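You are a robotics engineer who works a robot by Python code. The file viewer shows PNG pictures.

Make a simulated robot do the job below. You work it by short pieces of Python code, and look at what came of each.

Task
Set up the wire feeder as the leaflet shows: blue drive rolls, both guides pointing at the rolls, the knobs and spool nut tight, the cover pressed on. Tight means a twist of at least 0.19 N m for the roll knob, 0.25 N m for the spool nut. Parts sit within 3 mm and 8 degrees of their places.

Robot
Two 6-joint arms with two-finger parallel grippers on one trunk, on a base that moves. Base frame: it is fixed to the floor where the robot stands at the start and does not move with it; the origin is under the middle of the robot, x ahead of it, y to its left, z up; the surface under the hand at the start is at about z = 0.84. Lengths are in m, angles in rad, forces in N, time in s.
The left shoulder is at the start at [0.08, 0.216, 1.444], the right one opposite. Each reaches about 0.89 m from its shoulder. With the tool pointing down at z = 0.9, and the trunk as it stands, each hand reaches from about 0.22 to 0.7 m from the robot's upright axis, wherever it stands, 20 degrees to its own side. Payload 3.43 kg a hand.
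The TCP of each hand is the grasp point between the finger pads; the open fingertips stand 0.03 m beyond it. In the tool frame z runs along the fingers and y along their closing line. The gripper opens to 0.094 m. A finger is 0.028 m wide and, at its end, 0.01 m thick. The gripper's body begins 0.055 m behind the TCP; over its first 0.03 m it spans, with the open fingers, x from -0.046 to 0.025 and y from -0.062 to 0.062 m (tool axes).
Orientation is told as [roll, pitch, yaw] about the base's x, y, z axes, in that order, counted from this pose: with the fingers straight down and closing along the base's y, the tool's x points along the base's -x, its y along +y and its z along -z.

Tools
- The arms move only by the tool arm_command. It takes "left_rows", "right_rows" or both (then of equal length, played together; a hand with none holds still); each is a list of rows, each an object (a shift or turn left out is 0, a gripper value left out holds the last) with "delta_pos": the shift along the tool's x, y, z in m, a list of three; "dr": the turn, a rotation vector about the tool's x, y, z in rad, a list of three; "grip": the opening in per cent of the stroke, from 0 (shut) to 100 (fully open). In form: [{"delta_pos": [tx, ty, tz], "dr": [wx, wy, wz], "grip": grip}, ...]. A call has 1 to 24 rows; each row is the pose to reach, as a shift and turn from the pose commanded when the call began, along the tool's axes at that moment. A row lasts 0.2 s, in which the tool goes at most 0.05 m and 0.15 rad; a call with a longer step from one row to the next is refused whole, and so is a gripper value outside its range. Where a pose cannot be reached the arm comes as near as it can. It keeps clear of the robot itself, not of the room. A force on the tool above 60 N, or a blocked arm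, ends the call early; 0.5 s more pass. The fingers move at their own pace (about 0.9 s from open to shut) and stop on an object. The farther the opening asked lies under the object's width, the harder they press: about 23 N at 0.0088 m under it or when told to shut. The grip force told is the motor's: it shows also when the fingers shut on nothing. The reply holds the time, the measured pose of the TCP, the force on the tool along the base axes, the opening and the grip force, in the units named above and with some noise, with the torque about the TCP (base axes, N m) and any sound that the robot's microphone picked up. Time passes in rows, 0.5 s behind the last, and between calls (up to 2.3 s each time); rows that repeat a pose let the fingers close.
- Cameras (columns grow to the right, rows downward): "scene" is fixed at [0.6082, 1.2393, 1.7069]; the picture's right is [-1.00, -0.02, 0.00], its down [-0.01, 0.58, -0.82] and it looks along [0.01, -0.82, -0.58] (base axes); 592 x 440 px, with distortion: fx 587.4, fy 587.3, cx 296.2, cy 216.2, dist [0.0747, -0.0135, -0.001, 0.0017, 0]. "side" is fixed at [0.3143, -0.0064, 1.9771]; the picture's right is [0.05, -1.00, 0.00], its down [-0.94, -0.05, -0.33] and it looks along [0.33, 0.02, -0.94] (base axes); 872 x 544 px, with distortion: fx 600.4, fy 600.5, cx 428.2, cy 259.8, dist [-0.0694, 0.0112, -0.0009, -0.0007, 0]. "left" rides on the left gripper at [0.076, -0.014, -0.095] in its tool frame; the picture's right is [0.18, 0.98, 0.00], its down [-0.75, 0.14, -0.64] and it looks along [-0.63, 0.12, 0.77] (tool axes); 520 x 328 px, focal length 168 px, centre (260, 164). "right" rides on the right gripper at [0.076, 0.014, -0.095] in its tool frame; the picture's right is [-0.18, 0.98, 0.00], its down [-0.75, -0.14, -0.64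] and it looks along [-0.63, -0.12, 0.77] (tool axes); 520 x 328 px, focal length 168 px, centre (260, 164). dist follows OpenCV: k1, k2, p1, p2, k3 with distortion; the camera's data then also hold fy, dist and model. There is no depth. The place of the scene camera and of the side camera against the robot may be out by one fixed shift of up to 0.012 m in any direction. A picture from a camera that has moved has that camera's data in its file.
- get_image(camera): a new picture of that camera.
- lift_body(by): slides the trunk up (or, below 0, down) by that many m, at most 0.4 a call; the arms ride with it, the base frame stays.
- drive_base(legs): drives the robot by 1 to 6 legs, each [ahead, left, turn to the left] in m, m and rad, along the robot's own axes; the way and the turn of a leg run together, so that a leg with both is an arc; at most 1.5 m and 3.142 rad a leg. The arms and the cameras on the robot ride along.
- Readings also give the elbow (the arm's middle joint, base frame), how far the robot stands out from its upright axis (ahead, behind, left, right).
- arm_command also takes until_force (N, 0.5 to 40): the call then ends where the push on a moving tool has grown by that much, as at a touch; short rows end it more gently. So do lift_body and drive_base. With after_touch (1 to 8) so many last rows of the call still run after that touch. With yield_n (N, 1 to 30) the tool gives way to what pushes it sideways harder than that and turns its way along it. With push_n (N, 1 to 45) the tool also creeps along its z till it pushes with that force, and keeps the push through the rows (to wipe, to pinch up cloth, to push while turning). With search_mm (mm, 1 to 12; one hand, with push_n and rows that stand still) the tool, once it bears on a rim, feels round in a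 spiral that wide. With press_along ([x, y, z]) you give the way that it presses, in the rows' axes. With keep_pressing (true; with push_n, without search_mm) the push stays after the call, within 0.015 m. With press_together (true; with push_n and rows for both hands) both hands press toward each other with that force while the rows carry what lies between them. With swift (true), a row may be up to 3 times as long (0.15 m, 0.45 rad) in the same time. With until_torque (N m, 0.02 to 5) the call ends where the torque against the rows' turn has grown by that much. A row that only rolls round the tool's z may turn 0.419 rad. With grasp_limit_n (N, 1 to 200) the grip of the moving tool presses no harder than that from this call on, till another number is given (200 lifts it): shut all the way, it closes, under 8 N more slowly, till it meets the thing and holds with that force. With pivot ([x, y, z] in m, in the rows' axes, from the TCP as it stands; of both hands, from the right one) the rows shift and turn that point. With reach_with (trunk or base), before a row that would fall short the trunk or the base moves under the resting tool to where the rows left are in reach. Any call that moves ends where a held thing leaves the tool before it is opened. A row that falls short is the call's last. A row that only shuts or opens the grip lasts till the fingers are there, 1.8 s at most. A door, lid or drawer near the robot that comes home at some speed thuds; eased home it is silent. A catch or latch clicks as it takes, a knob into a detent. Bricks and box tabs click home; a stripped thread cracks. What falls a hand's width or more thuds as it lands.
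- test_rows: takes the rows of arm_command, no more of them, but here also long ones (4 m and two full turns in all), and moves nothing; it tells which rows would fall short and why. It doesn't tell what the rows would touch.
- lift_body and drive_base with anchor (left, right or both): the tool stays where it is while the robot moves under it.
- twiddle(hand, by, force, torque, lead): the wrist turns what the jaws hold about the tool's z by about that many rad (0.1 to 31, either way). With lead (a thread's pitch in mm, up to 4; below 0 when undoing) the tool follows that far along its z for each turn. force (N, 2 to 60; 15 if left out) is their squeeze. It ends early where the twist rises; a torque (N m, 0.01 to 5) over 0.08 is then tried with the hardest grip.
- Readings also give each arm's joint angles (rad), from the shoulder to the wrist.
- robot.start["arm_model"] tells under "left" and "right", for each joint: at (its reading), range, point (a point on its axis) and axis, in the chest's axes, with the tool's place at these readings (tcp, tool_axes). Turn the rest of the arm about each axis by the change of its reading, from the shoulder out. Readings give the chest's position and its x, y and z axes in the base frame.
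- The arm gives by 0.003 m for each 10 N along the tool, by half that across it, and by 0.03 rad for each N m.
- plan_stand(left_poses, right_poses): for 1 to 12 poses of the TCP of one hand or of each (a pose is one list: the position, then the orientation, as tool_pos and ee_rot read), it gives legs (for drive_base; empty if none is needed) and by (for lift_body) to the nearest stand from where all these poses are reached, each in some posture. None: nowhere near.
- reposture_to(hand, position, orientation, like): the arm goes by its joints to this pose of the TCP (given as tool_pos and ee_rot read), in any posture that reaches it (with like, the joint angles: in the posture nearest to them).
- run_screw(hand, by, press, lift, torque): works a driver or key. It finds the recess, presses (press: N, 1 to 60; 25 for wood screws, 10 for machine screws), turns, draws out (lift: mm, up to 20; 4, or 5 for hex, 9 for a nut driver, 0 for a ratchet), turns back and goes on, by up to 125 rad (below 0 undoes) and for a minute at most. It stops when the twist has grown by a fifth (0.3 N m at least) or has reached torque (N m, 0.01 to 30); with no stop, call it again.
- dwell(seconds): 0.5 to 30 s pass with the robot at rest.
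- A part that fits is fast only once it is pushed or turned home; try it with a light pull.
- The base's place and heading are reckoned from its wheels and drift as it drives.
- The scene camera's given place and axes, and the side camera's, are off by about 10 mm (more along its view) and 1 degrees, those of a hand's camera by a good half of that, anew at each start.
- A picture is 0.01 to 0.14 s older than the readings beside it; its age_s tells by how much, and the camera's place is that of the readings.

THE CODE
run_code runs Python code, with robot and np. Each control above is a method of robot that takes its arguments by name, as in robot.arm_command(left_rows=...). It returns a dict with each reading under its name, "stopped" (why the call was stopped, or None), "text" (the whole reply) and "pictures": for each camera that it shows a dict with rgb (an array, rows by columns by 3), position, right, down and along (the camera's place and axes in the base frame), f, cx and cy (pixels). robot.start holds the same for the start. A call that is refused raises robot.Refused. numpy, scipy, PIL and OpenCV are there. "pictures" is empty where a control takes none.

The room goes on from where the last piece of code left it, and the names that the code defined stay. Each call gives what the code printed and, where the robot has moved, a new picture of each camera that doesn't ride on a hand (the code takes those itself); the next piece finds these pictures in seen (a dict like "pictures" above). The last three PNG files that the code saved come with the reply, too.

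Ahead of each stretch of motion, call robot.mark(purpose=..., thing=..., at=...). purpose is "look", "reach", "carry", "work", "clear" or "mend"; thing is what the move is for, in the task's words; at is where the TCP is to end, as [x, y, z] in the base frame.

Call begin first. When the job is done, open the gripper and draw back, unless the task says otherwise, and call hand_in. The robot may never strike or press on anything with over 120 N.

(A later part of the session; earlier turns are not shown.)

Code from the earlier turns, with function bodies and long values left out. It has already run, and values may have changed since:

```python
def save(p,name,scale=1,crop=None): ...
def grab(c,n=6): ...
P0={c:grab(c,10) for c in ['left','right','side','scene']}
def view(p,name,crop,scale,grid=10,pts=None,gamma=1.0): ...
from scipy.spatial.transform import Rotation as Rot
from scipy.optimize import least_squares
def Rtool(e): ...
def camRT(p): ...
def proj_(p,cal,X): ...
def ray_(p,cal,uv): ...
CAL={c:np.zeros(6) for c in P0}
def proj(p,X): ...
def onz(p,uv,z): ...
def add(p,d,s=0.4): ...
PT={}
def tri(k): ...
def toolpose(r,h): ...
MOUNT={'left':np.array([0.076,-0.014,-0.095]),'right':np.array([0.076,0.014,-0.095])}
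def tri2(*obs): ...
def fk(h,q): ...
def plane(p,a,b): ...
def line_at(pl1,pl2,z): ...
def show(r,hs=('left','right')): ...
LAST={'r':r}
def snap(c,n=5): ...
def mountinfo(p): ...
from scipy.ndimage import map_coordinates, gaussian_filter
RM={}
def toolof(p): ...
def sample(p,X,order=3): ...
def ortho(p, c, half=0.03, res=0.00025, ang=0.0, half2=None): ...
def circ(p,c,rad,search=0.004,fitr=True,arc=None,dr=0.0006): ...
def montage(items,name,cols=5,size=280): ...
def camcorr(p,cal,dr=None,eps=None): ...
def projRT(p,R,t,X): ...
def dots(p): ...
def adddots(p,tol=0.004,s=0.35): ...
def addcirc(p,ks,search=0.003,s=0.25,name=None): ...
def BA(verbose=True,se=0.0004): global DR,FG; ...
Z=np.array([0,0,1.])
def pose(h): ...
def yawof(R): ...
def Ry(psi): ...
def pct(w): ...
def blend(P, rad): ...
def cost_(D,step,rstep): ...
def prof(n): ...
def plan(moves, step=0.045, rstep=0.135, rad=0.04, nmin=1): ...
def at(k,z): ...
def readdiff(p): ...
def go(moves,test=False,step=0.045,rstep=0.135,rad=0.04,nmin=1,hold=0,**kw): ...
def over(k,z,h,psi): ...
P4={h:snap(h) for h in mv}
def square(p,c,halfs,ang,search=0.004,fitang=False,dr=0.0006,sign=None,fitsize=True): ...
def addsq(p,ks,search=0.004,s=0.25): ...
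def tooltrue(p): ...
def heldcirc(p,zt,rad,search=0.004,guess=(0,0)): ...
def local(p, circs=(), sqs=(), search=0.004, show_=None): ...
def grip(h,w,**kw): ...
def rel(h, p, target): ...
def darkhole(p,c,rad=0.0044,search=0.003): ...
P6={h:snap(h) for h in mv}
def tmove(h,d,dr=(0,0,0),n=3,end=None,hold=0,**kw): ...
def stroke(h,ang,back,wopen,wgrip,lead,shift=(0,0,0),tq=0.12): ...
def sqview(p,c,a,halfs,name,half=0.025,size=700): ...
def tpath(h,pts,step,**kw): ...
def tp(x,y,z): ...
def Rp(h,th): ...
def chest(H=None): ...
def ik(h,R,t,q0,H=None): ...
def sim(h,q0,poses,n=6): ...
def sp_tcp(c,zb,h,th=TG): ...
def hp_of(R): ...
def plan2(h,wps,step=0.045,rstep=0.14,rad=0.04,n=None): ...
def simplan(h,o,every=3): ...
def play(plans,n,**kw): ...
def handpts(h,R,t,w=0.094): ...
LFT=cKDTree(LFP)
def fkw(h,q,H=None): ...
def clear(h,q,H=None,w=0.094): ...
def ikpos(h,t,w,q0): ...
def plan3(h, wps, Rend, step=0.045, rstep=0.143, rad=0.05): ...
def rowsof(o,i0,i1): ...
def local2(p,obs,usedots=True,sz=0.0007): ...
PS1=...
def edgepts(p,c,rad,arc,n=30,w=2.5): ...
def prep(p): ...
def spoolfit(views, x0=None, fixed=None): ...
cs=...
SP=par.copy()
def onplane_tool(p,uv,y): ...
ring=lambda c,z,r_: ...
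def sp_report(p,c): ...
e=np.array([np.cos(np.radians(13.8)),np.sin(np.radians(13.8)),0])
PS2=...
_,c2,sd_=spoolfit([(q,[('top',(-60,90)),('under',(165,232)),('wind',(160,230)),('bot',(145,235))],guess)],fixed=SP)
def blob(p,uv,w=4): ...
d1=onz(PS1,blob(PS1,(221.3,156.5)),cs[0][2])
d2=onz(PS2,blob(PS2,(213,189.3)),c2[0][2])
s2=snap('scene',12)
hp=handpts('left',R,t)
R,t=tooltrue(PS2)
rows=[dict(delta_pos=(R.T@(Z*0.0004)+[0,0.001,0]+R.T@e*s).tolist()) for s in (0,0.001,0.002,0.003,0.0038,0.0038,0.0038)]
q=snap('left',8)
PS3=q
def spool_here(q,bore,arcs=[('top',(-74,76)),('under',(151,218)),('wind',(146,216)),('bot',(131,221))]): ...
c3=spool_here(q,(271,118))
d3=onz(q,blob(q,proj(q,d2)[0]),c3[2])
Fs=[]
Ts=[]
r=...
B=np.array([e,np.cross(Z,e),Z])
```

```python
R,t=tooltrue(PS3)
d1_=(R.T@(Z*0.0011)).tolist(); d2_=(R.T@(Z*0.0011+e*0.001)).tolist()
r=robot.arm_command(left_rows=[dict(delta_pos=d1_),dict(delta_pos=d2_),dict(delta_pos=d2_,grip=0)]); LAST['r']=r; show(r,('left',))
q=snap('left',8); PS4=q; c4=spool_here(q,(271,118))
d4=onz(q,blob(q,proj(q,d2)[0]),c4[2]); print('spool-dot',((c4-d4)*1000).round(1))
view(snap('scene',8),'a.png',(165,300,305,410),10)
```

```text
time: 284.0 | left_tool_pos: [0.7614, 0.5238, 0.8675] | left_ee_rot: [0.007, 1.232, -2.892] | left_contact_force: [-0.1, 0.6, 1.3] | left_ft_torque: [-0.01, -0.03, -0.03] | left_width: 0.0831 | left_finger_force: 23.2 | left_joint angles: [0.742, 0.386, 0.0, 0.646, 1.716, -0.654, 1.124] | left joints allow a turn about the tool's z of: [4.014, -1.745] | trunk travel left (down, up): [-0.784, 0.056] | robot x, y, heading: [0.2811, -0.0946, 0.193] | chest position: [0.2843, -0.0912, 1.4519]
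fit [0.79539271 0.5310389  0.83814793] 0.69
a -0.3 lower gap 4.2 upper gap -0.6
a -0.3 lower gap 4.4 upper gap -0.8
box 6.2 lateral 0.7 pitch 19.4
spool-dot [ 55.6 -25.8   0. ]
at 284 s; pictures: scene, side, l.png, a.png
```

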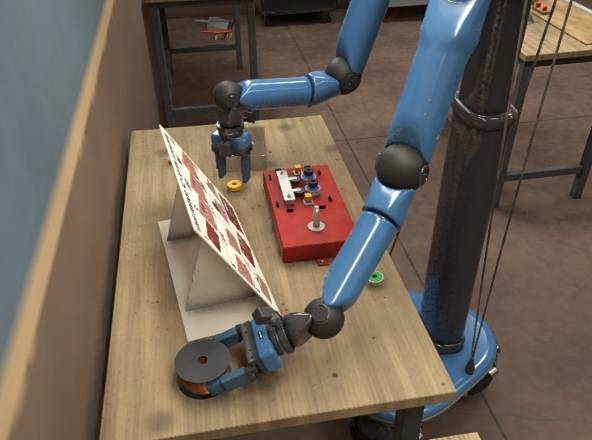

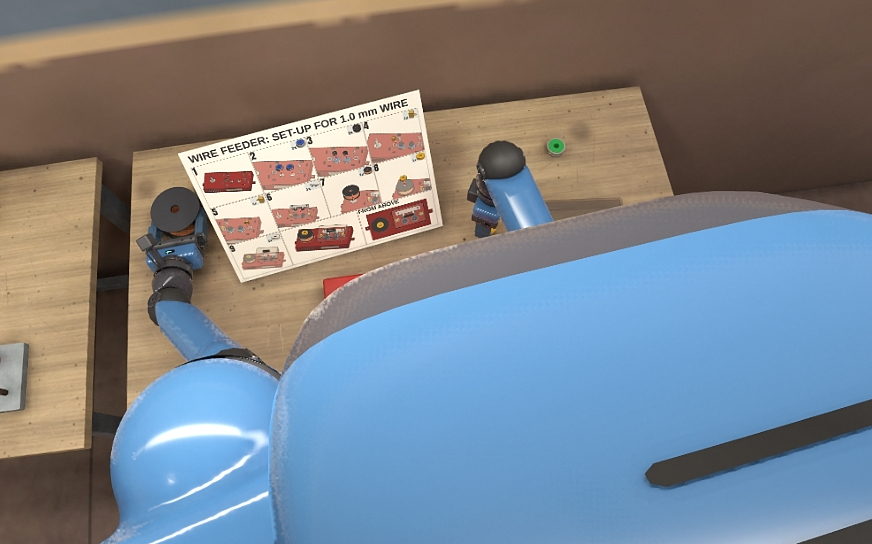

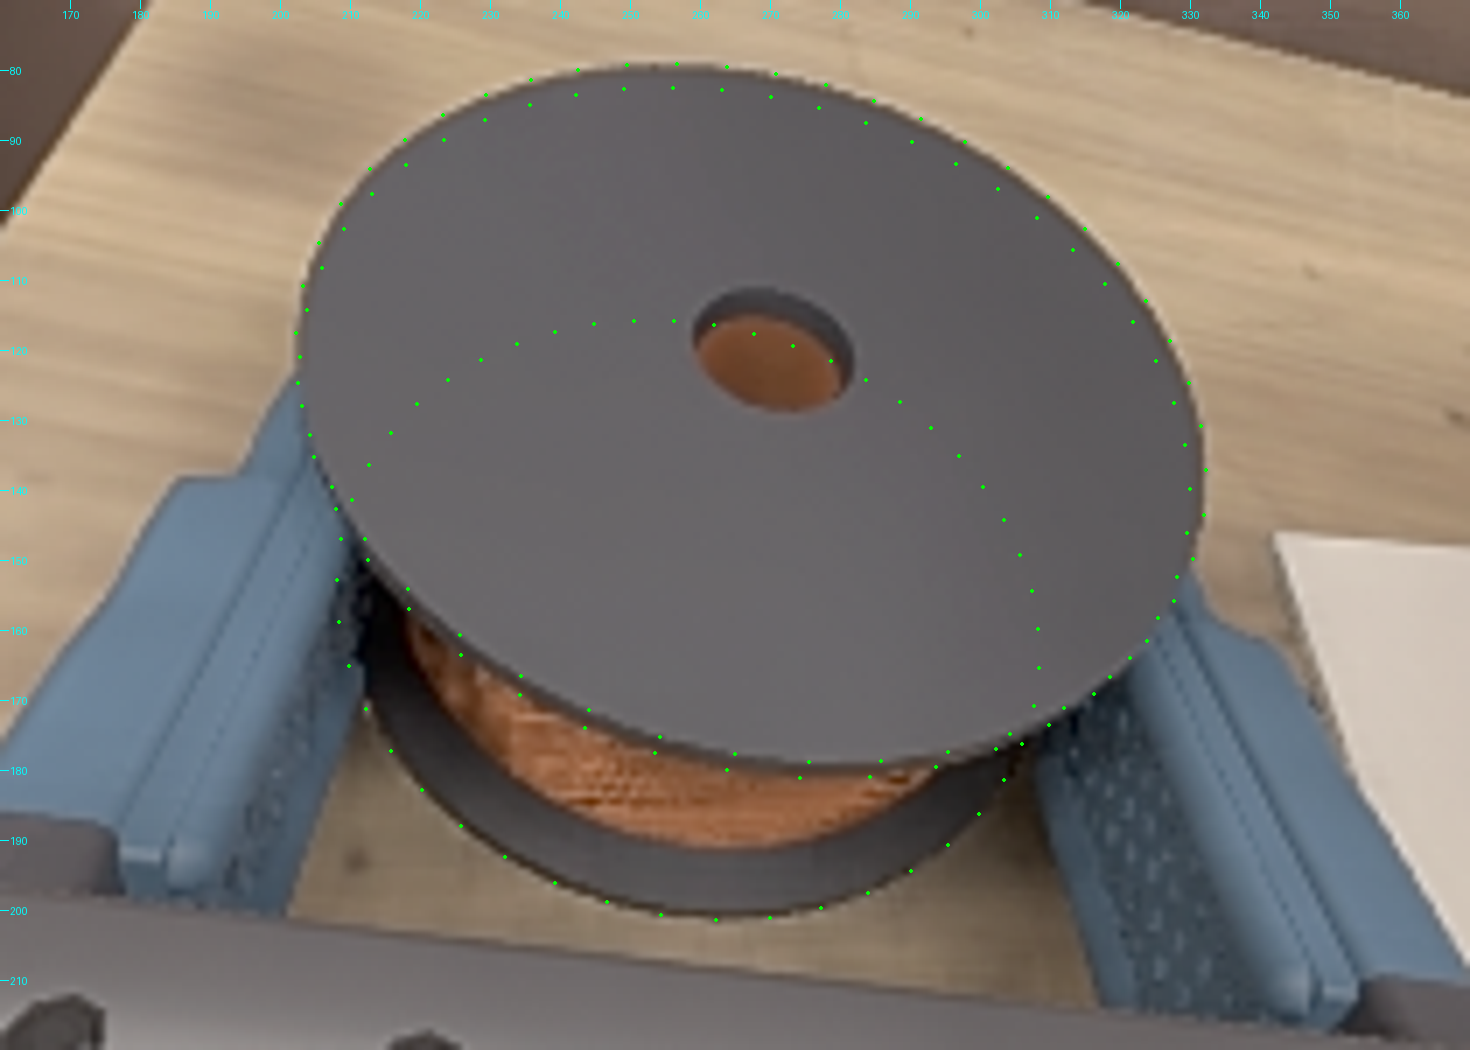

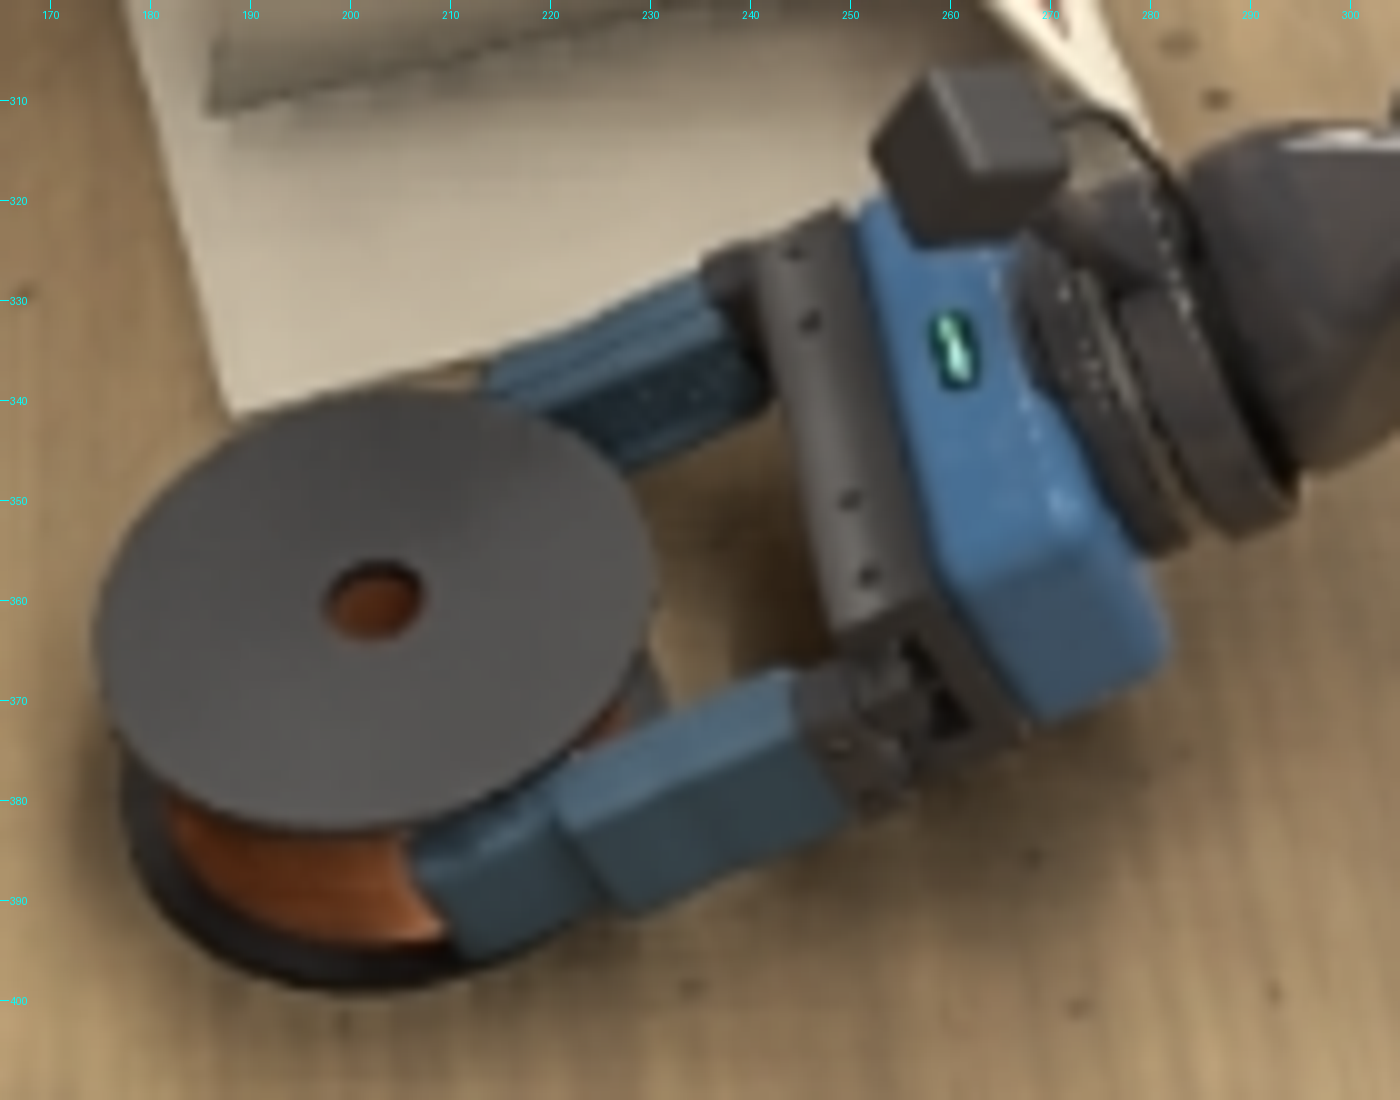

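```python
PN=snap('right'); Rr,tr=toolof(PN)
c,rr,s=circ(PN,PT['nut'],0.0062,0.004); cB,rB,s=circ(PN,PT['nut'],0.0198,0.004,arc=(-20,160)); on=Rr.T@(c-tr); print((on*1000).round(2),rr,(Rr.T@(cB-tr)*1000).round(2),rB)
dR=np.array([on[0]+0.0001,on[1]+0.0003,on[2]-0.0172])
R,t=pose('left'); dL=R.T@(Z*0.016)
fr=[0.3,0.7,1,1,1]
robot.mark(purpose='carry',thing='spool',at=(t+Z*0.016).tolist())
rowsR=[dict(delta_pos=(dR*f).tolist()) for f in fr]; rowsR[-1]['grip']=0
r=robot.arm_command(left_rows=[dict(delta_pos=(dL*f).tolist()) for f in fr],right_rows=rowsR); LAST['r']=r; show(r)
def spoolpose(p,c0):
    # full pose of the held spool: centre of its bottom and its axis
    prep(p); R,t=tooltrue(p); h,_=hp_of(R); x=np.r_[c0,0,0]
    arcs=[('top',(-100,100)),('under',(151,218)),('wind',(150,212)),('bot',(140,215))]
    geo={'top':(SP[1],SP[0]),'under':(SP[1]-SP[2],SP[0]),'wind':(SP[2],SP[3]),'bot':(0,SP[0])}
    for it in range(3):
        Q=Rot.from_rotvec([x[3],x[4],0]).as_matrix(); E=[]
        for kind,arc in arcs:
            z,rad=geo[kind]
            for th_ in np.radians(np.linspace(arc[0]+h,arc[1]+h,30)):
                X=lambda a:x[:3]+Q@np.array([rad*np.cos(a),rad*np.sin(a),z])
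                u,u2=proj(p,np.array([X(th_),X(th_+0.01)])); tg_=(u2-u)/np.linalg.norm(u2-u); nm=np.array([tg_[1],-tg_[0]])
                s=np.arange(-3,3.01,0.1) if it==0 else np.arange(-1.5,1.51,0.1); W=u+s[:,None]*nm-0.5
                v=np.stack([map_coordinates(p['_f'][...,k],[W[:,1],W[:,0]],order=3,prefilter=False) for k in range(3)],-1)
                gq=np.linalg.norm(np.gradient(v,axis=0),axis=1); i=gq.argmax()
                if 2<i<len(s)-3 and gq[i]>1: E.append((z,rad,*ray_(p,CAL[p['cam']],u+s[i]*nm)))
        zz=np.array([a[0] for a in E]); rd=np.array([a[1] for a in E]); o=E[0][2]; D=np.array([a[3] for a in E])
        def f(x):
            Q=Rot.from_rotvec([x[3],x[4],0]).as_matrix(); o2=Q.T@(o-x[:3]); D2=D@Q; X=o2+D2*((zz-o2[2])/D2[:,2])[:,None]
            return (np.linalg.norm(X[:,:2],axis=1)-rd)/0.0003
        s=least_squares(f,x,loss='soft_l1',x_scale=[.001,.001,.001,.01,.01]); x=s.x
    Q=Rot.from_rotvec([x[3],x[4],0]).as_matrix()
    print('spool',x[:3].round(4),'axis tilt',np.degrees(Q[:2,2]).round(2),'in tool',(R.T@(x[:3]-t)*1000).round(2),(R.T@Q[:,2]).round(4),'sd',np.std(s.fun).round(2),len(E))
    rg=lambda z,r_:x[:3]+ring(np.zeros(3),z,r_)@Q.T
    view(p,'l.png',(160,70,370,220),7,pts=proj(p,np.r_[rg(SP[1],SP[0]),rg(SP[1]-SP[2],SP[0]),rg(0,SP[0])]),gamma=0.7)
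    return R.T@(x[:3]-t),R.T@Q[:,2]
so0,sa0=spoolpose(PS4,c4)
q=snap('left',8); R,t=tooltrue(q); so,sa=spoolpose(q,t+R@so0)
qn=snap('right'); Rr,tr=toolof(qn); c,rr,s=circ(qn,tr+Rr@[0,0,0.0172],0.0062,0.003); print('nut',tr,(Rr.T@(c-tr)*1000).round(2),rr); view(qn,'r.png',(200,100,330,210),6)
```

```text
[-3.65 -2.34 51.15] 0.006263049245277356 [-4.   -2.34 51.15] 0.019493582713616998
time: 287.0 | left_tool_pos: [0.7639, 0.5237, 0.8847] | left_ee_rot: [0.01, 1.222, -2.891] | left_contact_force: [0.4, -0.1, -9.1] | left_mean force: [0.06, -0.14, -9.16] | left_ft_torque: [-0.06, 0.26, 0.0] | left_width: 0.0828 | left_finger_force: 23.1 | left_joint angles: [0.742, 0.326, 0.0, 0.817, 1.555, -0.642, 1.319] | right_tool_pos: [0.7982, -0.098, 0.8726] | right_ee_rot: [-0.001, -0.003, 1.223] | right_contact_force: [0.5, -0.6, -0.4] | right_mean force: [0.08, -0.01, -0.08] | right_ft_torque: [0.01, 0.01, 0.02] | right_width: 0.0386 | right_finger_force: 22.7 | right_joint angles: [-0.255, 0.225, 0.0, 1.367, 0.002, -1.588, -0.778] | left joints allow a turn about the tool's z of: [4.189, -1.571] | right joints allow a turn about the tool's z of: [3.665, -2.094] | trunk travel left (down, up): [-0.784, 0.056] | robot x, y, heading: [0.2811, -0.0946, 0.193] | chest position: [0.2849, -0.0899, 1.4522]
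spool [0.7954 0.531  0.8381] axis tilt [0.04 0.03] in tool [-17.37   0.7   41.25] [ 0.9434  0.0014 -0.3317] sd 0.81 118
spool [0.7952 0.5322 0.8551] axis tilt [0.9  0.89] in tool [-17.65   0.8   41.1 ] [ 0.9459 -0.009  -0.3243] sd 0.92 107
nut [ 0.79878673 -0.09972607  0.87304178] [ 0.08 -0.43 17.2 ] 0.006292349583025156
at 287 s; pictures: scene, side, l.png, r.png
```

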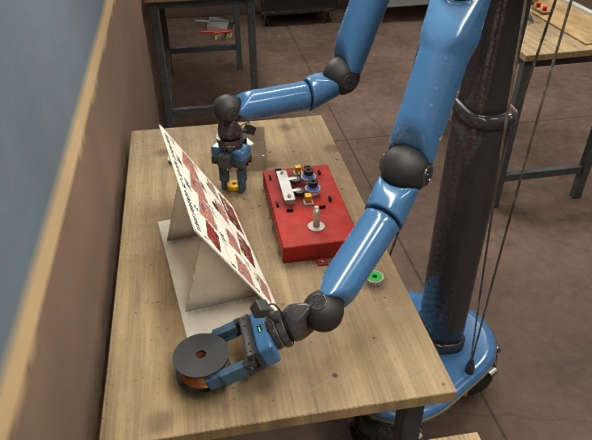

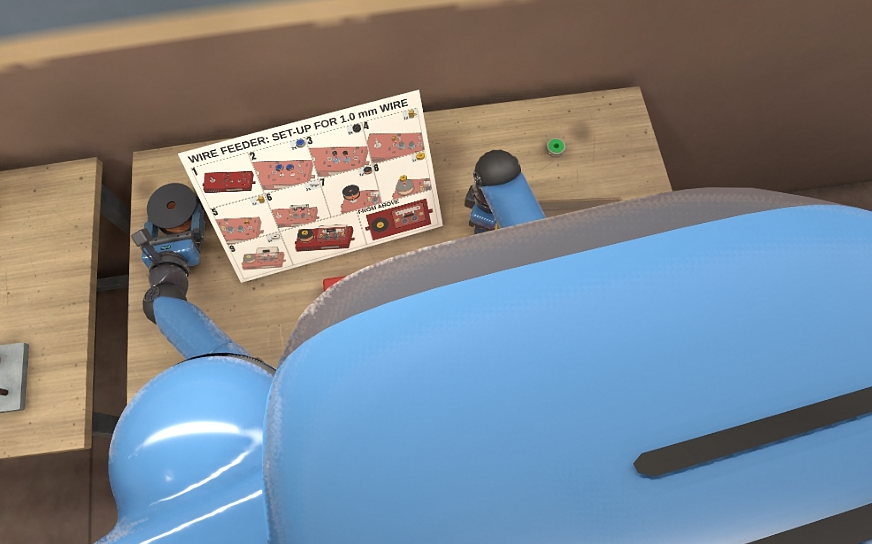

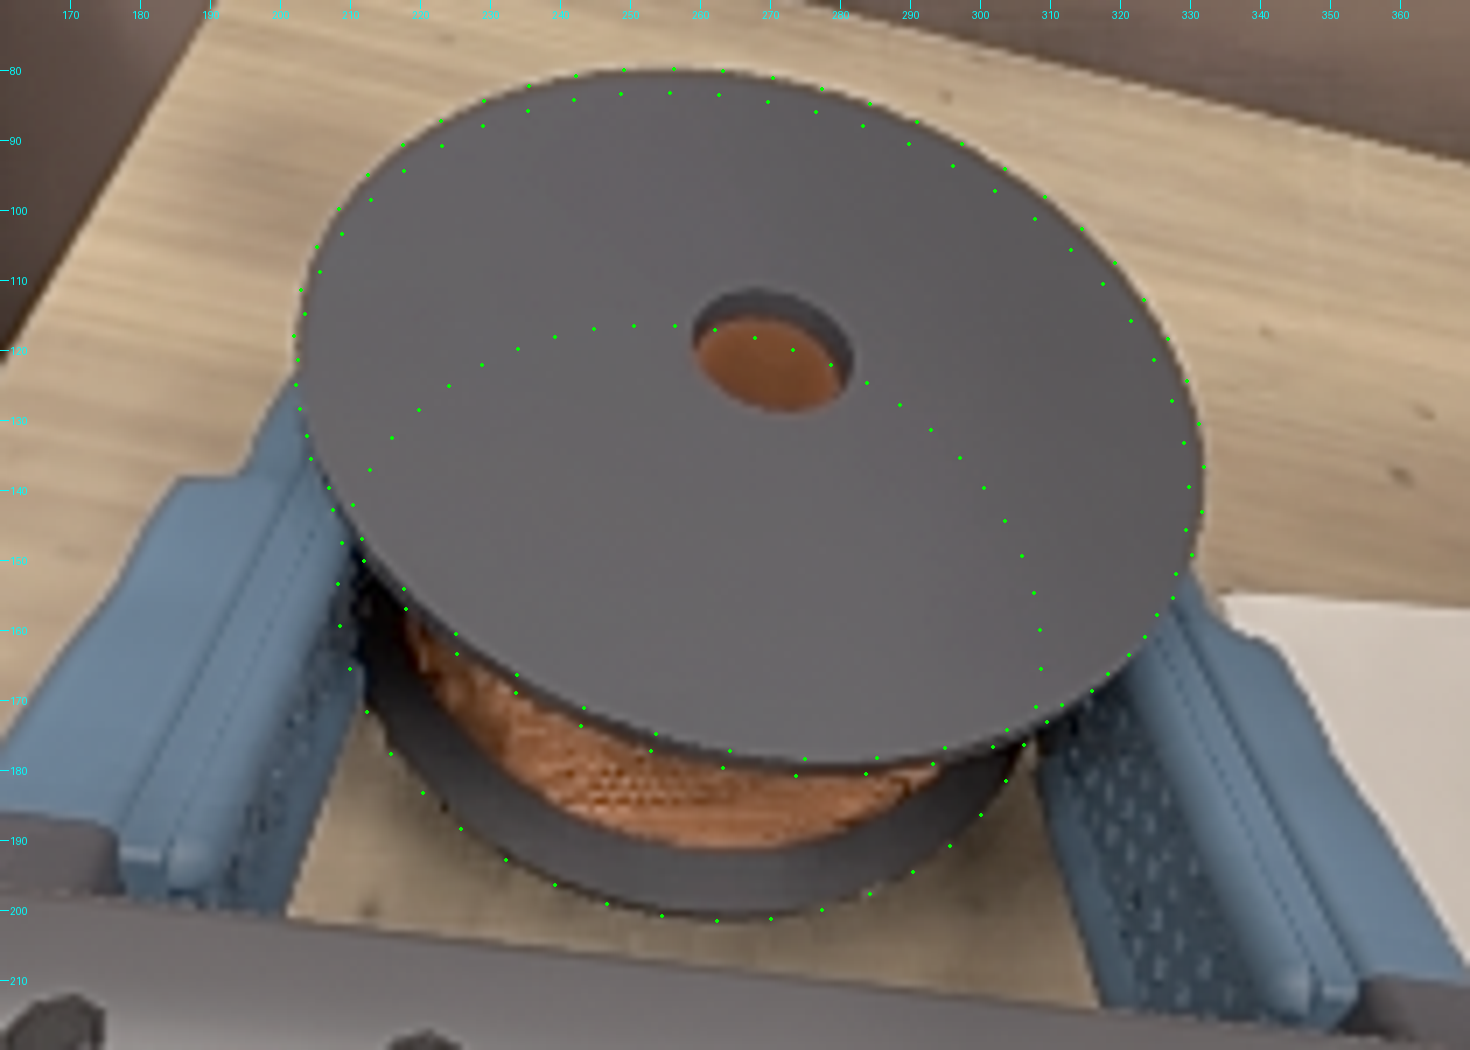

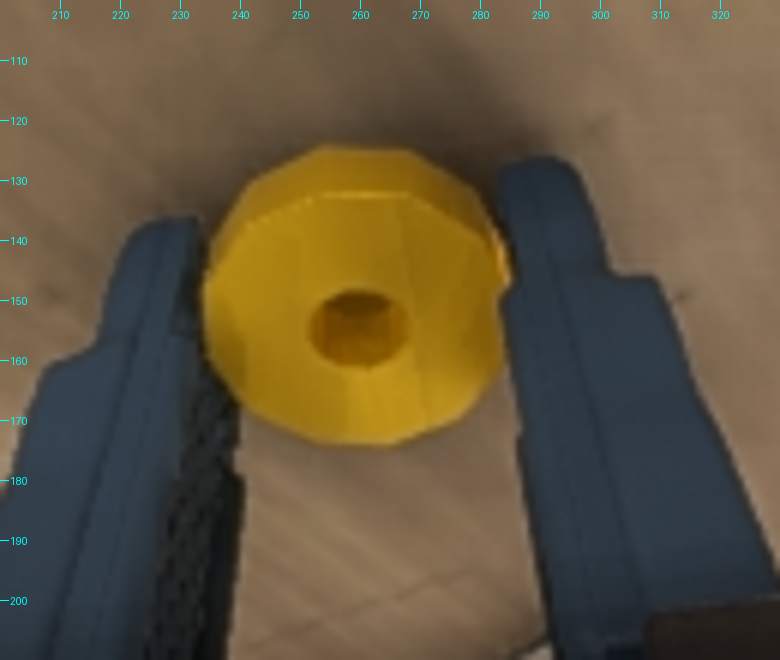

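```python
SO=(so+so0)/2; SA=(sa+sa0)/2; SA/=np.linalg.norm(SA); TP=np.degrees(np.arcsin(-SA[2])); print(SO,SA,TP)
def sp2(c,h): return np.array(c)-Rp(h,TP)@SO
HP=-55; E=np.array([0.0008,0.0008,0])
wps=[(sp2([0.775,0.53,0.93],14),14,TP),(sp2([0.67,0.50,0.968],8),8,TP),(sp2([0.595,0.39,0.968],-17),-17,TP),(sp2([0.578,0.22,0.968],-48),-48,TP),(sp2(at('spT',0.966)-E,HP),HP,TP),(sp2(at('spT',0.953)-E,HP),HP,TP)]
oL,n=plan2('left',wps,step=0.028,rstep=0.1,rad=0.05); print(n)
qq=np.array(LAST['r']['left_joint angles'])
for Q,Rr in zip(oL['Q'],oL['Rs']):
    qq,er,m,pts=ik('left',Rr,Q[:3],qq); c=Q[:3]+Rr@SO
    P=np.r_[handpts('left',Rr,Q[:3]),ring(c,0,0.05),ring(c,0.045,0.05)]
    print(c.round(3),qq.round(2),round(m,2),'leaf',round(LFT.query(P)[0].min(),3),'elbow',pts[3].round(2))
def campred(h,R,t):
    Rc=R@RM[h]; return dict(position=t+R@MOUNT[h],right=Rc[:,0],down=Rc[:,1],along=Rc[:,2],f=167.5,cx=260,cy=164,cam=h)
for pos,psi in [([0.70,-0.06,0.98],200),([0.68,-0.08,0.98],216),([0.66,-0.05,0.985],216)]:
    cp=campred('right',Ry(np.radians(psi)),np.array(pos)); print(pos,psi,proj(cp,np.array([PT['spF'],PT['spT'],at('spT',1.0)])).round(0).tolist())
```

```text
[-0.01751276  0.00075208  0.04117212] [ 0.94465862 -0.00378371 -0.3280332 ] 19.149442278074133
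21
[0.791 0.532 0.87 ] [ 0.75  0.29  0.    0.93  1.46 -0.65  1.44] 0.89 leaf 0.048 elbow [0.4  0.25 1.12]
[0.783 0.531 0.897] [ 0.76  0.23  0.    1.1   1.33 -0.69  1.6 ] 1.07 leaf 0.045 elbow [0.39 0.23 1.11]
[0.769 0.527 0.92 ] [ 0.79  0.17  0.    1.25  1.23 -0.75  1.72] 1.07 leaf 0.045 elbow [0.38 0.22 1.1 ]
[0.748 0.522 0.938] [ 0.84  0.12  0.    1.37  1.19 -0.83  1.78] 1.03 leaf 0.046 elbow [0.36 0.21 1.1 ]
[0.723 0.515 0.949] [ 0.89  0.08  0.    1.46  1.17 -0.92  1.79] 0.97 leaf 0.044 elbow [0.35 0.19 1.09]
[0.698 0.507 0.957] [ 0.95  0.04  0.    1.54  1.18 -1.02  1.79] 0.91 leaf 0.045 elbow [0.34 0.18 1.09]
[0.675 0.492 0.964] [ 1.02  0.    0.    1.6   1.19 -1.14  1.76] 0.85 leaf 0.049 elbow [0.34 0.17 1.09]
[0.653 0.472 0.967] [ 1.07 -0.03  0.    1.64  1.21 -1.27  1.73] 0.74 leaf 0.046 elbow [0.33 0.16 1.09]
[0.635 0.448 0.968] [ 1.12 -0.05  0.    1.66  1.22 -1.4   1.68] 0.6 leaf 0.046 elbow [0.33 0.16 1.09]
[0.619 0.423 0.968] [ 1.16 -0.06  0.    1.68  1.24 -1.53  1.63] 0.47 leaf 0.052 elbow [0.33 0.15 1.09]
[0.605 0.396 0.968] [ 1.18 -0.08  0.    1.7   1.24 -1.65  1.59] 0.36 leaf 0.062 elbow [0.32 0.14 1.09]
[0.596 0.367 0.968] [ 1.18 -0.1   0.    1.72  1.24 -1.74  1.56] 0.26 leaf 0.074 elbow [0.32 0.14 1.09]
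[0.591 0.337 0.968] [ 1.17 -0.13  0.    1.74  1.24 -1.82  1.53] 0.19 leaf 0.087 elbow [0.32 0.13 1.09]
[0.588 0.307 0.968] [ 1.13 -0.15  0.    1.77  1.23 -1.88  1.51] 0.13 leaf 0.098 elbow [0.32 0.12 1.09]
[0.585 0.276 0.968] [ 1.09 -0.18  0.    1.79  1.23 -1.93  1.49] 0.08 leaf 0.109 elbow [0.31 0.11 1.09]
[0.582 0.246 0.968] [ 1.04 -0.21  0.    1.82  1.22 -1.97  1.47] 0.04 leaf 0.12 elbow [0.31 0.1  1.09]
[0.58  0.217 0.968] [ 0.98 -0.24  0.    1.85  1.22 -1.98  1.46] 0.02 leaf 0.13 elbow [0.3  0.09 1.09]
[0.579 0.188 0.967] [ 0.92 -0.28  0.    1.88  1.22 -1.97  1.45] 0.03 leaf 0.137 elbow [0.29 0.08 1.09]
[0.58  0.159 0.966] [ 0.84 -0.32  0.    1.91  1.22 -1.94  1.45] 0.07 leaf 0.143 elbow [0.28 0.07 1.1 ]
[0.581 0.138 0.961] [ 0.78 -0.35  0.    1.91  1.21 -1.9   1.44] 0.1 leaf 0.145 elbow [0.27 0.06 1.1 ]
[0.581 0.135 0.953] [ 0.77 -0.35  0.    1.89  1.2  -1.89  1.41] 0.12 leaf 0.142 elbow [0.27 0.06 1.1 ]
[0.7, -0.06, 0.98] 200 [[110.0, 172.0], [79.0, 203.0], [29.0, 253.0]]
[0.68, -0.08, 0.98] 216 [[42.0, 112.0], [-24.0, 138.0], [-147.0, 187.0]]
[0.66, -0.05, 0.985] 216 [[75.0, 106.0], [20.0, 129.0], [-83.0, 175.0]]
at 287 s; pictures: none, as the robot has not moved
```

```python
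HP=-50
wps=[(sp2([0.775,0.53,0.93],14),14,TP),(sp2([0.67,0.50,0.968],10),10,TP),(sp2([0.595,0.39,0.968],-12),-12,TP),(sp2([0.578,0.22,0.968],-39),-39,TP),(sp2(at('spT',0.966)-E,HP),HP,TP),(sp2(at('spT',0.953)-E,HP),HP,TP)]
oL,n=plan2('left',wps,step=0.026,rstep=0.1,rad=0.05,n=23)
R,tr=pose('right'); y0=yawof(R)
mv={'right':dict(wp=[(at(tr,0.96),y0+0.3),(np.array([0.70,-0.06,0.972]),np.radians(200))],rad=0.03,raw=True)}
out,n2=plan(mv,0.045,0.14,nmin=n); print(n,n2)
print([round(LFT.query(handpts('right',Rr,Q[:3],0.04))[0].min(),3).item() for Q,Rr in zip(out['right']['Q'],out['right']['Rs'])])
tr_=robot.test_rows(left_rows=rowsof(oL,0,n),right_rows=rowsof(out['right'],0,n))['text']; print(tr_)
if 'every row' in tr_ and n<=24 and n2==n:
    robot.mark(purpose='carry',thing='spool',at=wps[-1][0].tolist())
    r=play({'left':oL,'right':out['right']},n)
    q=snap('left',8); PS5=q; R,t=tooltrue(q); so,sa=spoolpose(q,t+R@SO)
    view(q,'l.png',(0,0,520,270),3,grid=20,pts=proj(q,np.array([PT[k] for k in PT if k[0]!='t'])))
    qr=snap('right',8); view(qr,'r.png',(0,60,260,300),5,grid=20,pts=proj(qr,np.array([PT[k] for k in PT if k[0]!='t'])))
    s3=snap('scene',10); view(s3,'a.png',(270,160,380,260),10,pts=proj(s3,np.array([PT['spF'],PT['spT']])))
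```

```text
23 23
[0.071, 0.081, 0.089, 0.085, 0.082, 0.078, 0.076, 0.075, 0.075, 0.077, 0.08, 0.083, 0.083, 0.085, 0.087, 0.091, 0.096, 0.102, 0.108, 0.111, 0.109, 0.109, 0.11]
left hand would fall short: row 16, 17, 18, 19, 20, 21, 22, 23 (row 16: the arm would meet the robot's body; short by 0.024 m and 0.07 rad; the last pose is in reach with the trunk moved by -0.6 m; with reach_with the robot looks for a place from which the rows are in reach)
at 287 s; pictures: scene, side
```

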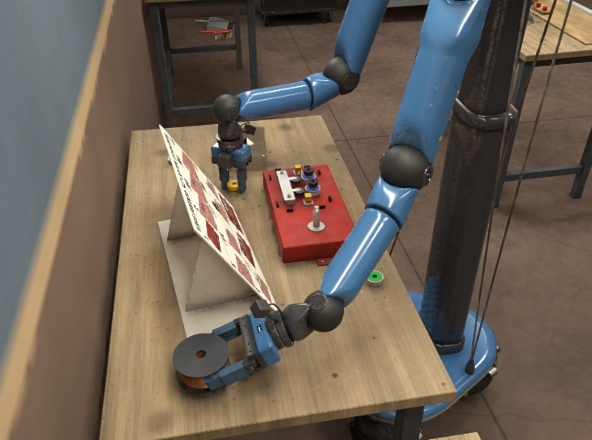

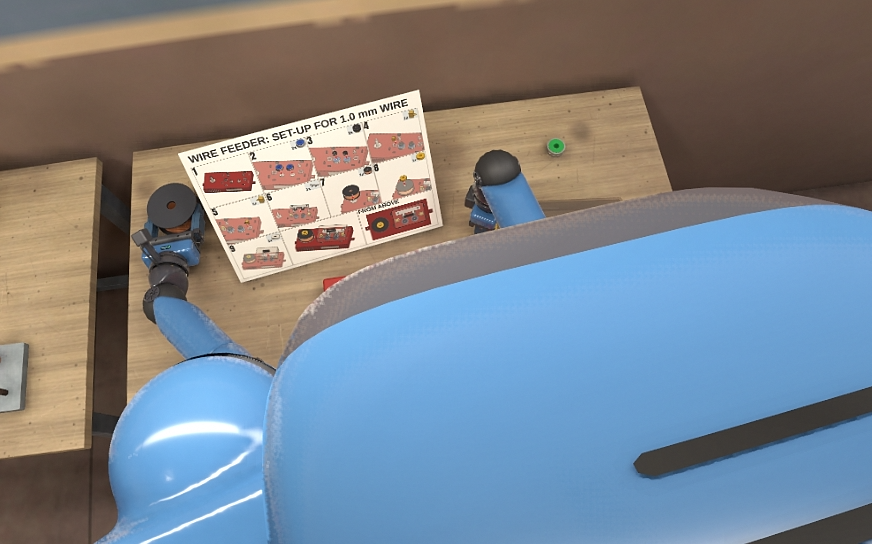

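```python
qq=np.array(LAST['r']['left_joint angles']); Rc,cc=chest()
for i,(Q,Rr) in enumerate(zip(oL['Q'],oL['Rs'])):
    qq,er,m,pts=ik('left',Rr,Q[:3],qq)
    if 12<=i<=17: print(i+1,qq.round(2),'elbow in chest',(Rc.T@(pts[3]-cc)).round(3))
for H in (1.452,1.505):
  for hh in (-55,-62,-70,-78):
    s=''
    for z in (0.955,0.8905):
        q_,er,m,pts=ik('left',Rp(hh,TP),sp2(at('spT',z),hh),qq,H); s+=' q2 %.2f q6 %.2f elbow %s'%(q_[1],q_[5],(Rc.T@(pts[3]-chest(H)[1])).round(3))
    print(H,hh,s)
R,t=pose('left')
def one(Rg,tg): return dict(delta_pos=(R.T@(tg-t)).tolist(),dr=Rot.from_matrix(R.T@Rg).as_rotvec().tolist())
for hh in (-55,-62,-70):
  for dH in (0,0.053):
    rows=[one(Rp(10,TP),sp2([0.67,0.5,0.968-dH],10)),one(Rp(-20,TP),sp2([0.6,0.39,0.968-dH],-20)),one(Rp(hh,TP),sp2(at('spT',0.958-dH),hh)),one(Rp(hh,TP),sp2(at('spT',0.89-dH),hh))]
    print(hh,dH,robot.test_rows(left_rows=rows)['text'][:200])
```

```text
13 [ 1.19 -0.16  0.    1.77  1.24 -1.65  1.59] elbow in chest [ 0.072  0.197 -0.364]
14 [ 1.19 -0.18  0.    1.8   1.24 -1.72  1.56] elbow in chest [ 0.069  0.188 -0.363]
15 [ 1.17 -0.21  0.    1.82  1.24 -1.77  1.54] elbow in chest [ 0.064  0.179 -0.362]
16 [ 1.14 -0.24  0.    1.85  1.24 -1.81  1.52] elbow in chest [ 0.059  0.17  -0.361]
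17 [ 1.11 -0.27  0.    1.87  1.23 -1.85  1.5 ] elbow in chest [ 0.052  0.161 -0.359]
18 [ 1.07 -0.3   0.    1.89  1.23 -1.88  1.49] elbow in chest [ 0.045  0.153 -0.357]
1.452 -55  q2 -0.35 q6 -1.89 elbow [ 0.015  0.153 -0.353] q2 -0.31 q6 -1.81 elbow [ 0.026  0.164 -0.356]
1.452 -62  q2 -0.28 q6 -1.97 elbow [ 0.031  0.173 -0.358] q2 -0.24 q6 -1.89 elbow [ 0.042  0.182 -0.361]
1.452 -70  q2 -0.20 q6 -2.05 elbow [ 0.051  0.192 -0.362] q2 -0.17 q6 -1.97 elbow [ 0.062  0.201 -0.363]
1.452 -78  q2 -0.13 q6 -2.13 elbow [ 0.071  0.21  -0.364] q2 -0.09 q6 -2.04 elbow [ 0.082  0.218 -0.364]
1.505 -55  q2 -0.32 q6 -1.83 elbow [ 0.024  0.161 -0.356] q2 -0.25 q6 -1.74 elbow [ 0.042  0.179 -0.36 ]
1.505 -62  q2 -0.25 q6 -1.90 elbow [ 0.039  0.18  -0.36 ] q2 -0.18 q6 -1.81 elbow [ 0.059  0.197 -0.363]
1.505 -70  q2 -0.18 q6 -1.98 elbow [ 0.059  0.199 -0.363] q2 -0.10 q6 -1.88 elbow [ 0.079  0.215 -0.364]
1.505 -78  q2 -0.10 q6 -2.06 elbow [ 0.08   0.216 -0.364] q2 -0.03 q6 -1.95 elbow [ 0.102  0.231 -0.363]
-55 0 left hand would fall short: row 3, 4 (row 3: the arm would meet the robot's body; short by 0.118 m and 0.297 rad; the last pose is in reach with the trunk moved by -0.65 m; with reach_with the robot l
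-55 0.053 left hand would fall short: row 3, 4 (row 3: the arm would meet the robot's body; short by 0.095 m and 0.244 rad; the last pose is in reach with the trunk moved by 0.05 m; with reach_with the robot lo
-62 0 left hand would fall short: row 3, 4 (row 3: the arm would meet the robot's body; short by 0.079 m and 0.244 rad; another posture of the arm reaches the last pose; with reach_with the robot looks for 
-62 0.053 left hand would fall short: row 3 (row 3: the arm would meet the robot's body; short by 0.034 m and 0.105 rad; another posture of the arm reaches the last pose; with reach_with the robot looks for a p
-70 0 left hand would fall short: row 3 (row 3: joint 5 at its end (1 is at the shoulder); short by 0.068 m and 0.262 rad; another posture of the arm reaches the last pose; with reach_with the robot looks f
-70 0.053 every row is in reach
at 287 s; pictures: scene, side
```

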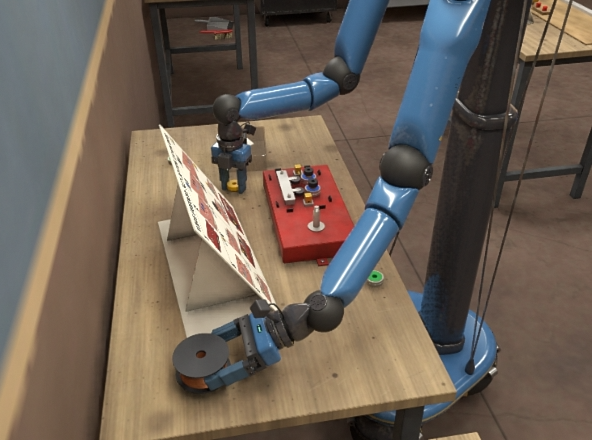

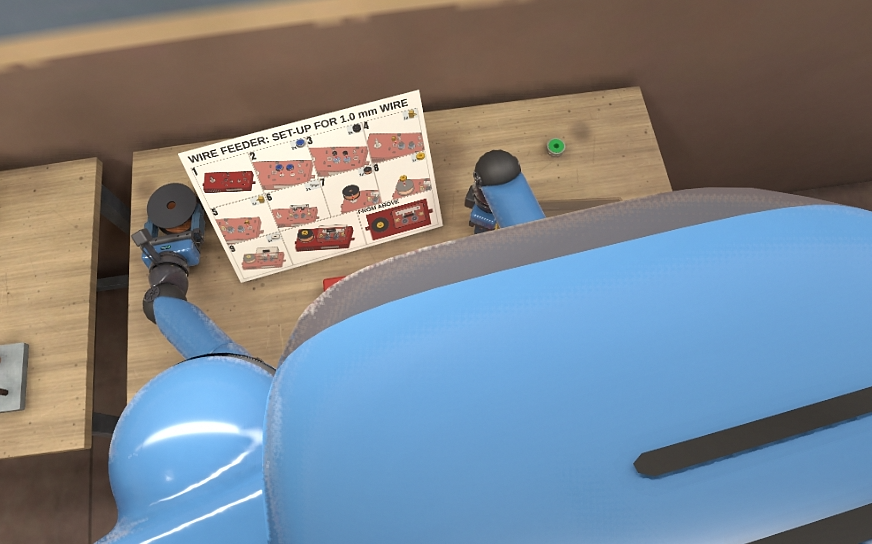

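```python
Rc,cc=chest(1.502); fw=Rc[:,0]
qr_=np.array(LAST['r']['right_joint angles'])
for back in (0.10,0.14,0.17):
  for hh in (-35,-45,-55):
    s=''
    for z in (0.96,0.8905):
        q_,er,m,pts=ik('left',Rp(hh,TP),sp2(at('spT',z),hh)+fw*back,qq,1.502); s+=' q4 %.2f q6 %.2f elbow %s'%(q_[3],q_[5],(Rc.T@(pts[3]-cc)).round(3))
    print(back,hh,s)
  for nm,pos in [('nut',at('spT',0.99)),('nut low',at('spT',0.965)),('cover pick',np.array([0.78,-0.28,0.92])),('cover high',np.array([0.62,-0.03,1.025])),('cover on',np.array([0.62,-0.03,0.968]))]:
    q_,er,m,pts=ik('right',Ry(1.5),pos+fw*back,qr_,1.502); print('   ',nm,q_.round(2),round(er,3))
# the cover, from earlier pictures
view(P4['right'],'a.png',(60,0,230,170),7); view(P6['right'],'b.png',(330,50,490,180),8); view(P0['scene'],'c.png',(215,120,275,180),16)
```

```text
0.1 -35  q4 1.73 q6 -1.28 elbow [ 0.011  0.176 -0.355] q4 1.43 q6 -1.23 elbow [ 0.034  0.189 -0.36 ]
0.1 -45  q4 1.64 q6 -1.48 elbow [ 0.044  0.194 -0.362] q4 1.34 q6 -1.41 elbow [ 0.067  0.208 -0.364]
0.1 -55  q4 1.54 q6 -1.64 elbow [ 0.077  0.214 -0.364] q4 1.23 q6 -1.56 elbow [ 0.101  0.228 -0.363]
    nut [-0.82  0.48  0.    1.19  0.   -1.68 -0.49] 0.0
    nut low [-0.82  0.49  0.    1.11  0.   -1.59 -0.49] 0.0
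    cover pick [ 0.14  0.35  0.    1.18  0.   -1.53 -1.45] 0.0
    cover high [-0.53  0.2   0.    1.73  0.   -1.93 -0.78] 0.0
    cover on [-0.53  0.17  0.    1.58  0.   -1.75 -0.78] 0.0
0.14 -35  q4 1.65 q6 -1.22 elbow [ 0.039  0.196 -0.361] q4 1.35 q6 -1.16 elbow [ 0.063  0.207 -0.364]
0.14 -45  q4 1.56 q6 -1.41 elbow [ 0.073  0.212 -0.364] q4 1.25 q6 -1.35 elbow [ 0.097  0.225 -0.364]
0.14 -55  q4 1.44 q6 -1.58 elbow [ 0.108  0.231 -0.363] q4 1.11 q6 -1.50 elbow [ 0.134  0.244 -0.359]
    nut [-0.77  0.58  0.    1.03  0.   -1.61 -0.54] 0.0
    nut low [-0.77  0.59  0.    0.93  0.   -1.52 -0.54] 0.0
    cover pick [ 0.12  0.49  0.    0.95  0.   -1.45 -1.44] 0.0
    cover high [-0.49  0.29  0.    1.6   0.   -1.89 -0.82] 0.0
    cover on [-0.49  0.27  0.    1.44  0.   -1.72 -0.82] 0.0
0.17 -35  q4 1.58 q6 -1.18 elbow [ 0.062  0.208 -0.364] q4 1.28 q6 -1.12 elbow [ 0.087  0.219 -0.364]
0.17 -45  q4 1.48 q6 -1.37 elbow [ 0.097  0.224 -0.364] q4 1.16 q6 -1.31 elbow [ 0.123  0.236 -0.361]
0.17 -55  q4 1.35 q6 -1.54 elbow [ 0.134  0.241 -0.359] q4 1.00 q6 -1.46 elbow [ 0.163  0.255 -0.352]
    nut [-0.73  0.67  0.    0.87  0.   -1.54 -0.58] 0.0
    nut low [-0.73  0.7   0.    0.75  0.   -1.44 -0.58] 0.0
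    cover pick [ 0.12  0.63  0.    0.72  0.   -1.35 -1.43] 0.0
    cover high [-0.46  0.37  0.    1.49  0.   -1.85 -0.85] 0.0
    cover on [-0.46  0.35  0.    1.33  0.   -1.68 -0.85] 0.0
at 287 s; pictures: a.png, b.png, c.png
```

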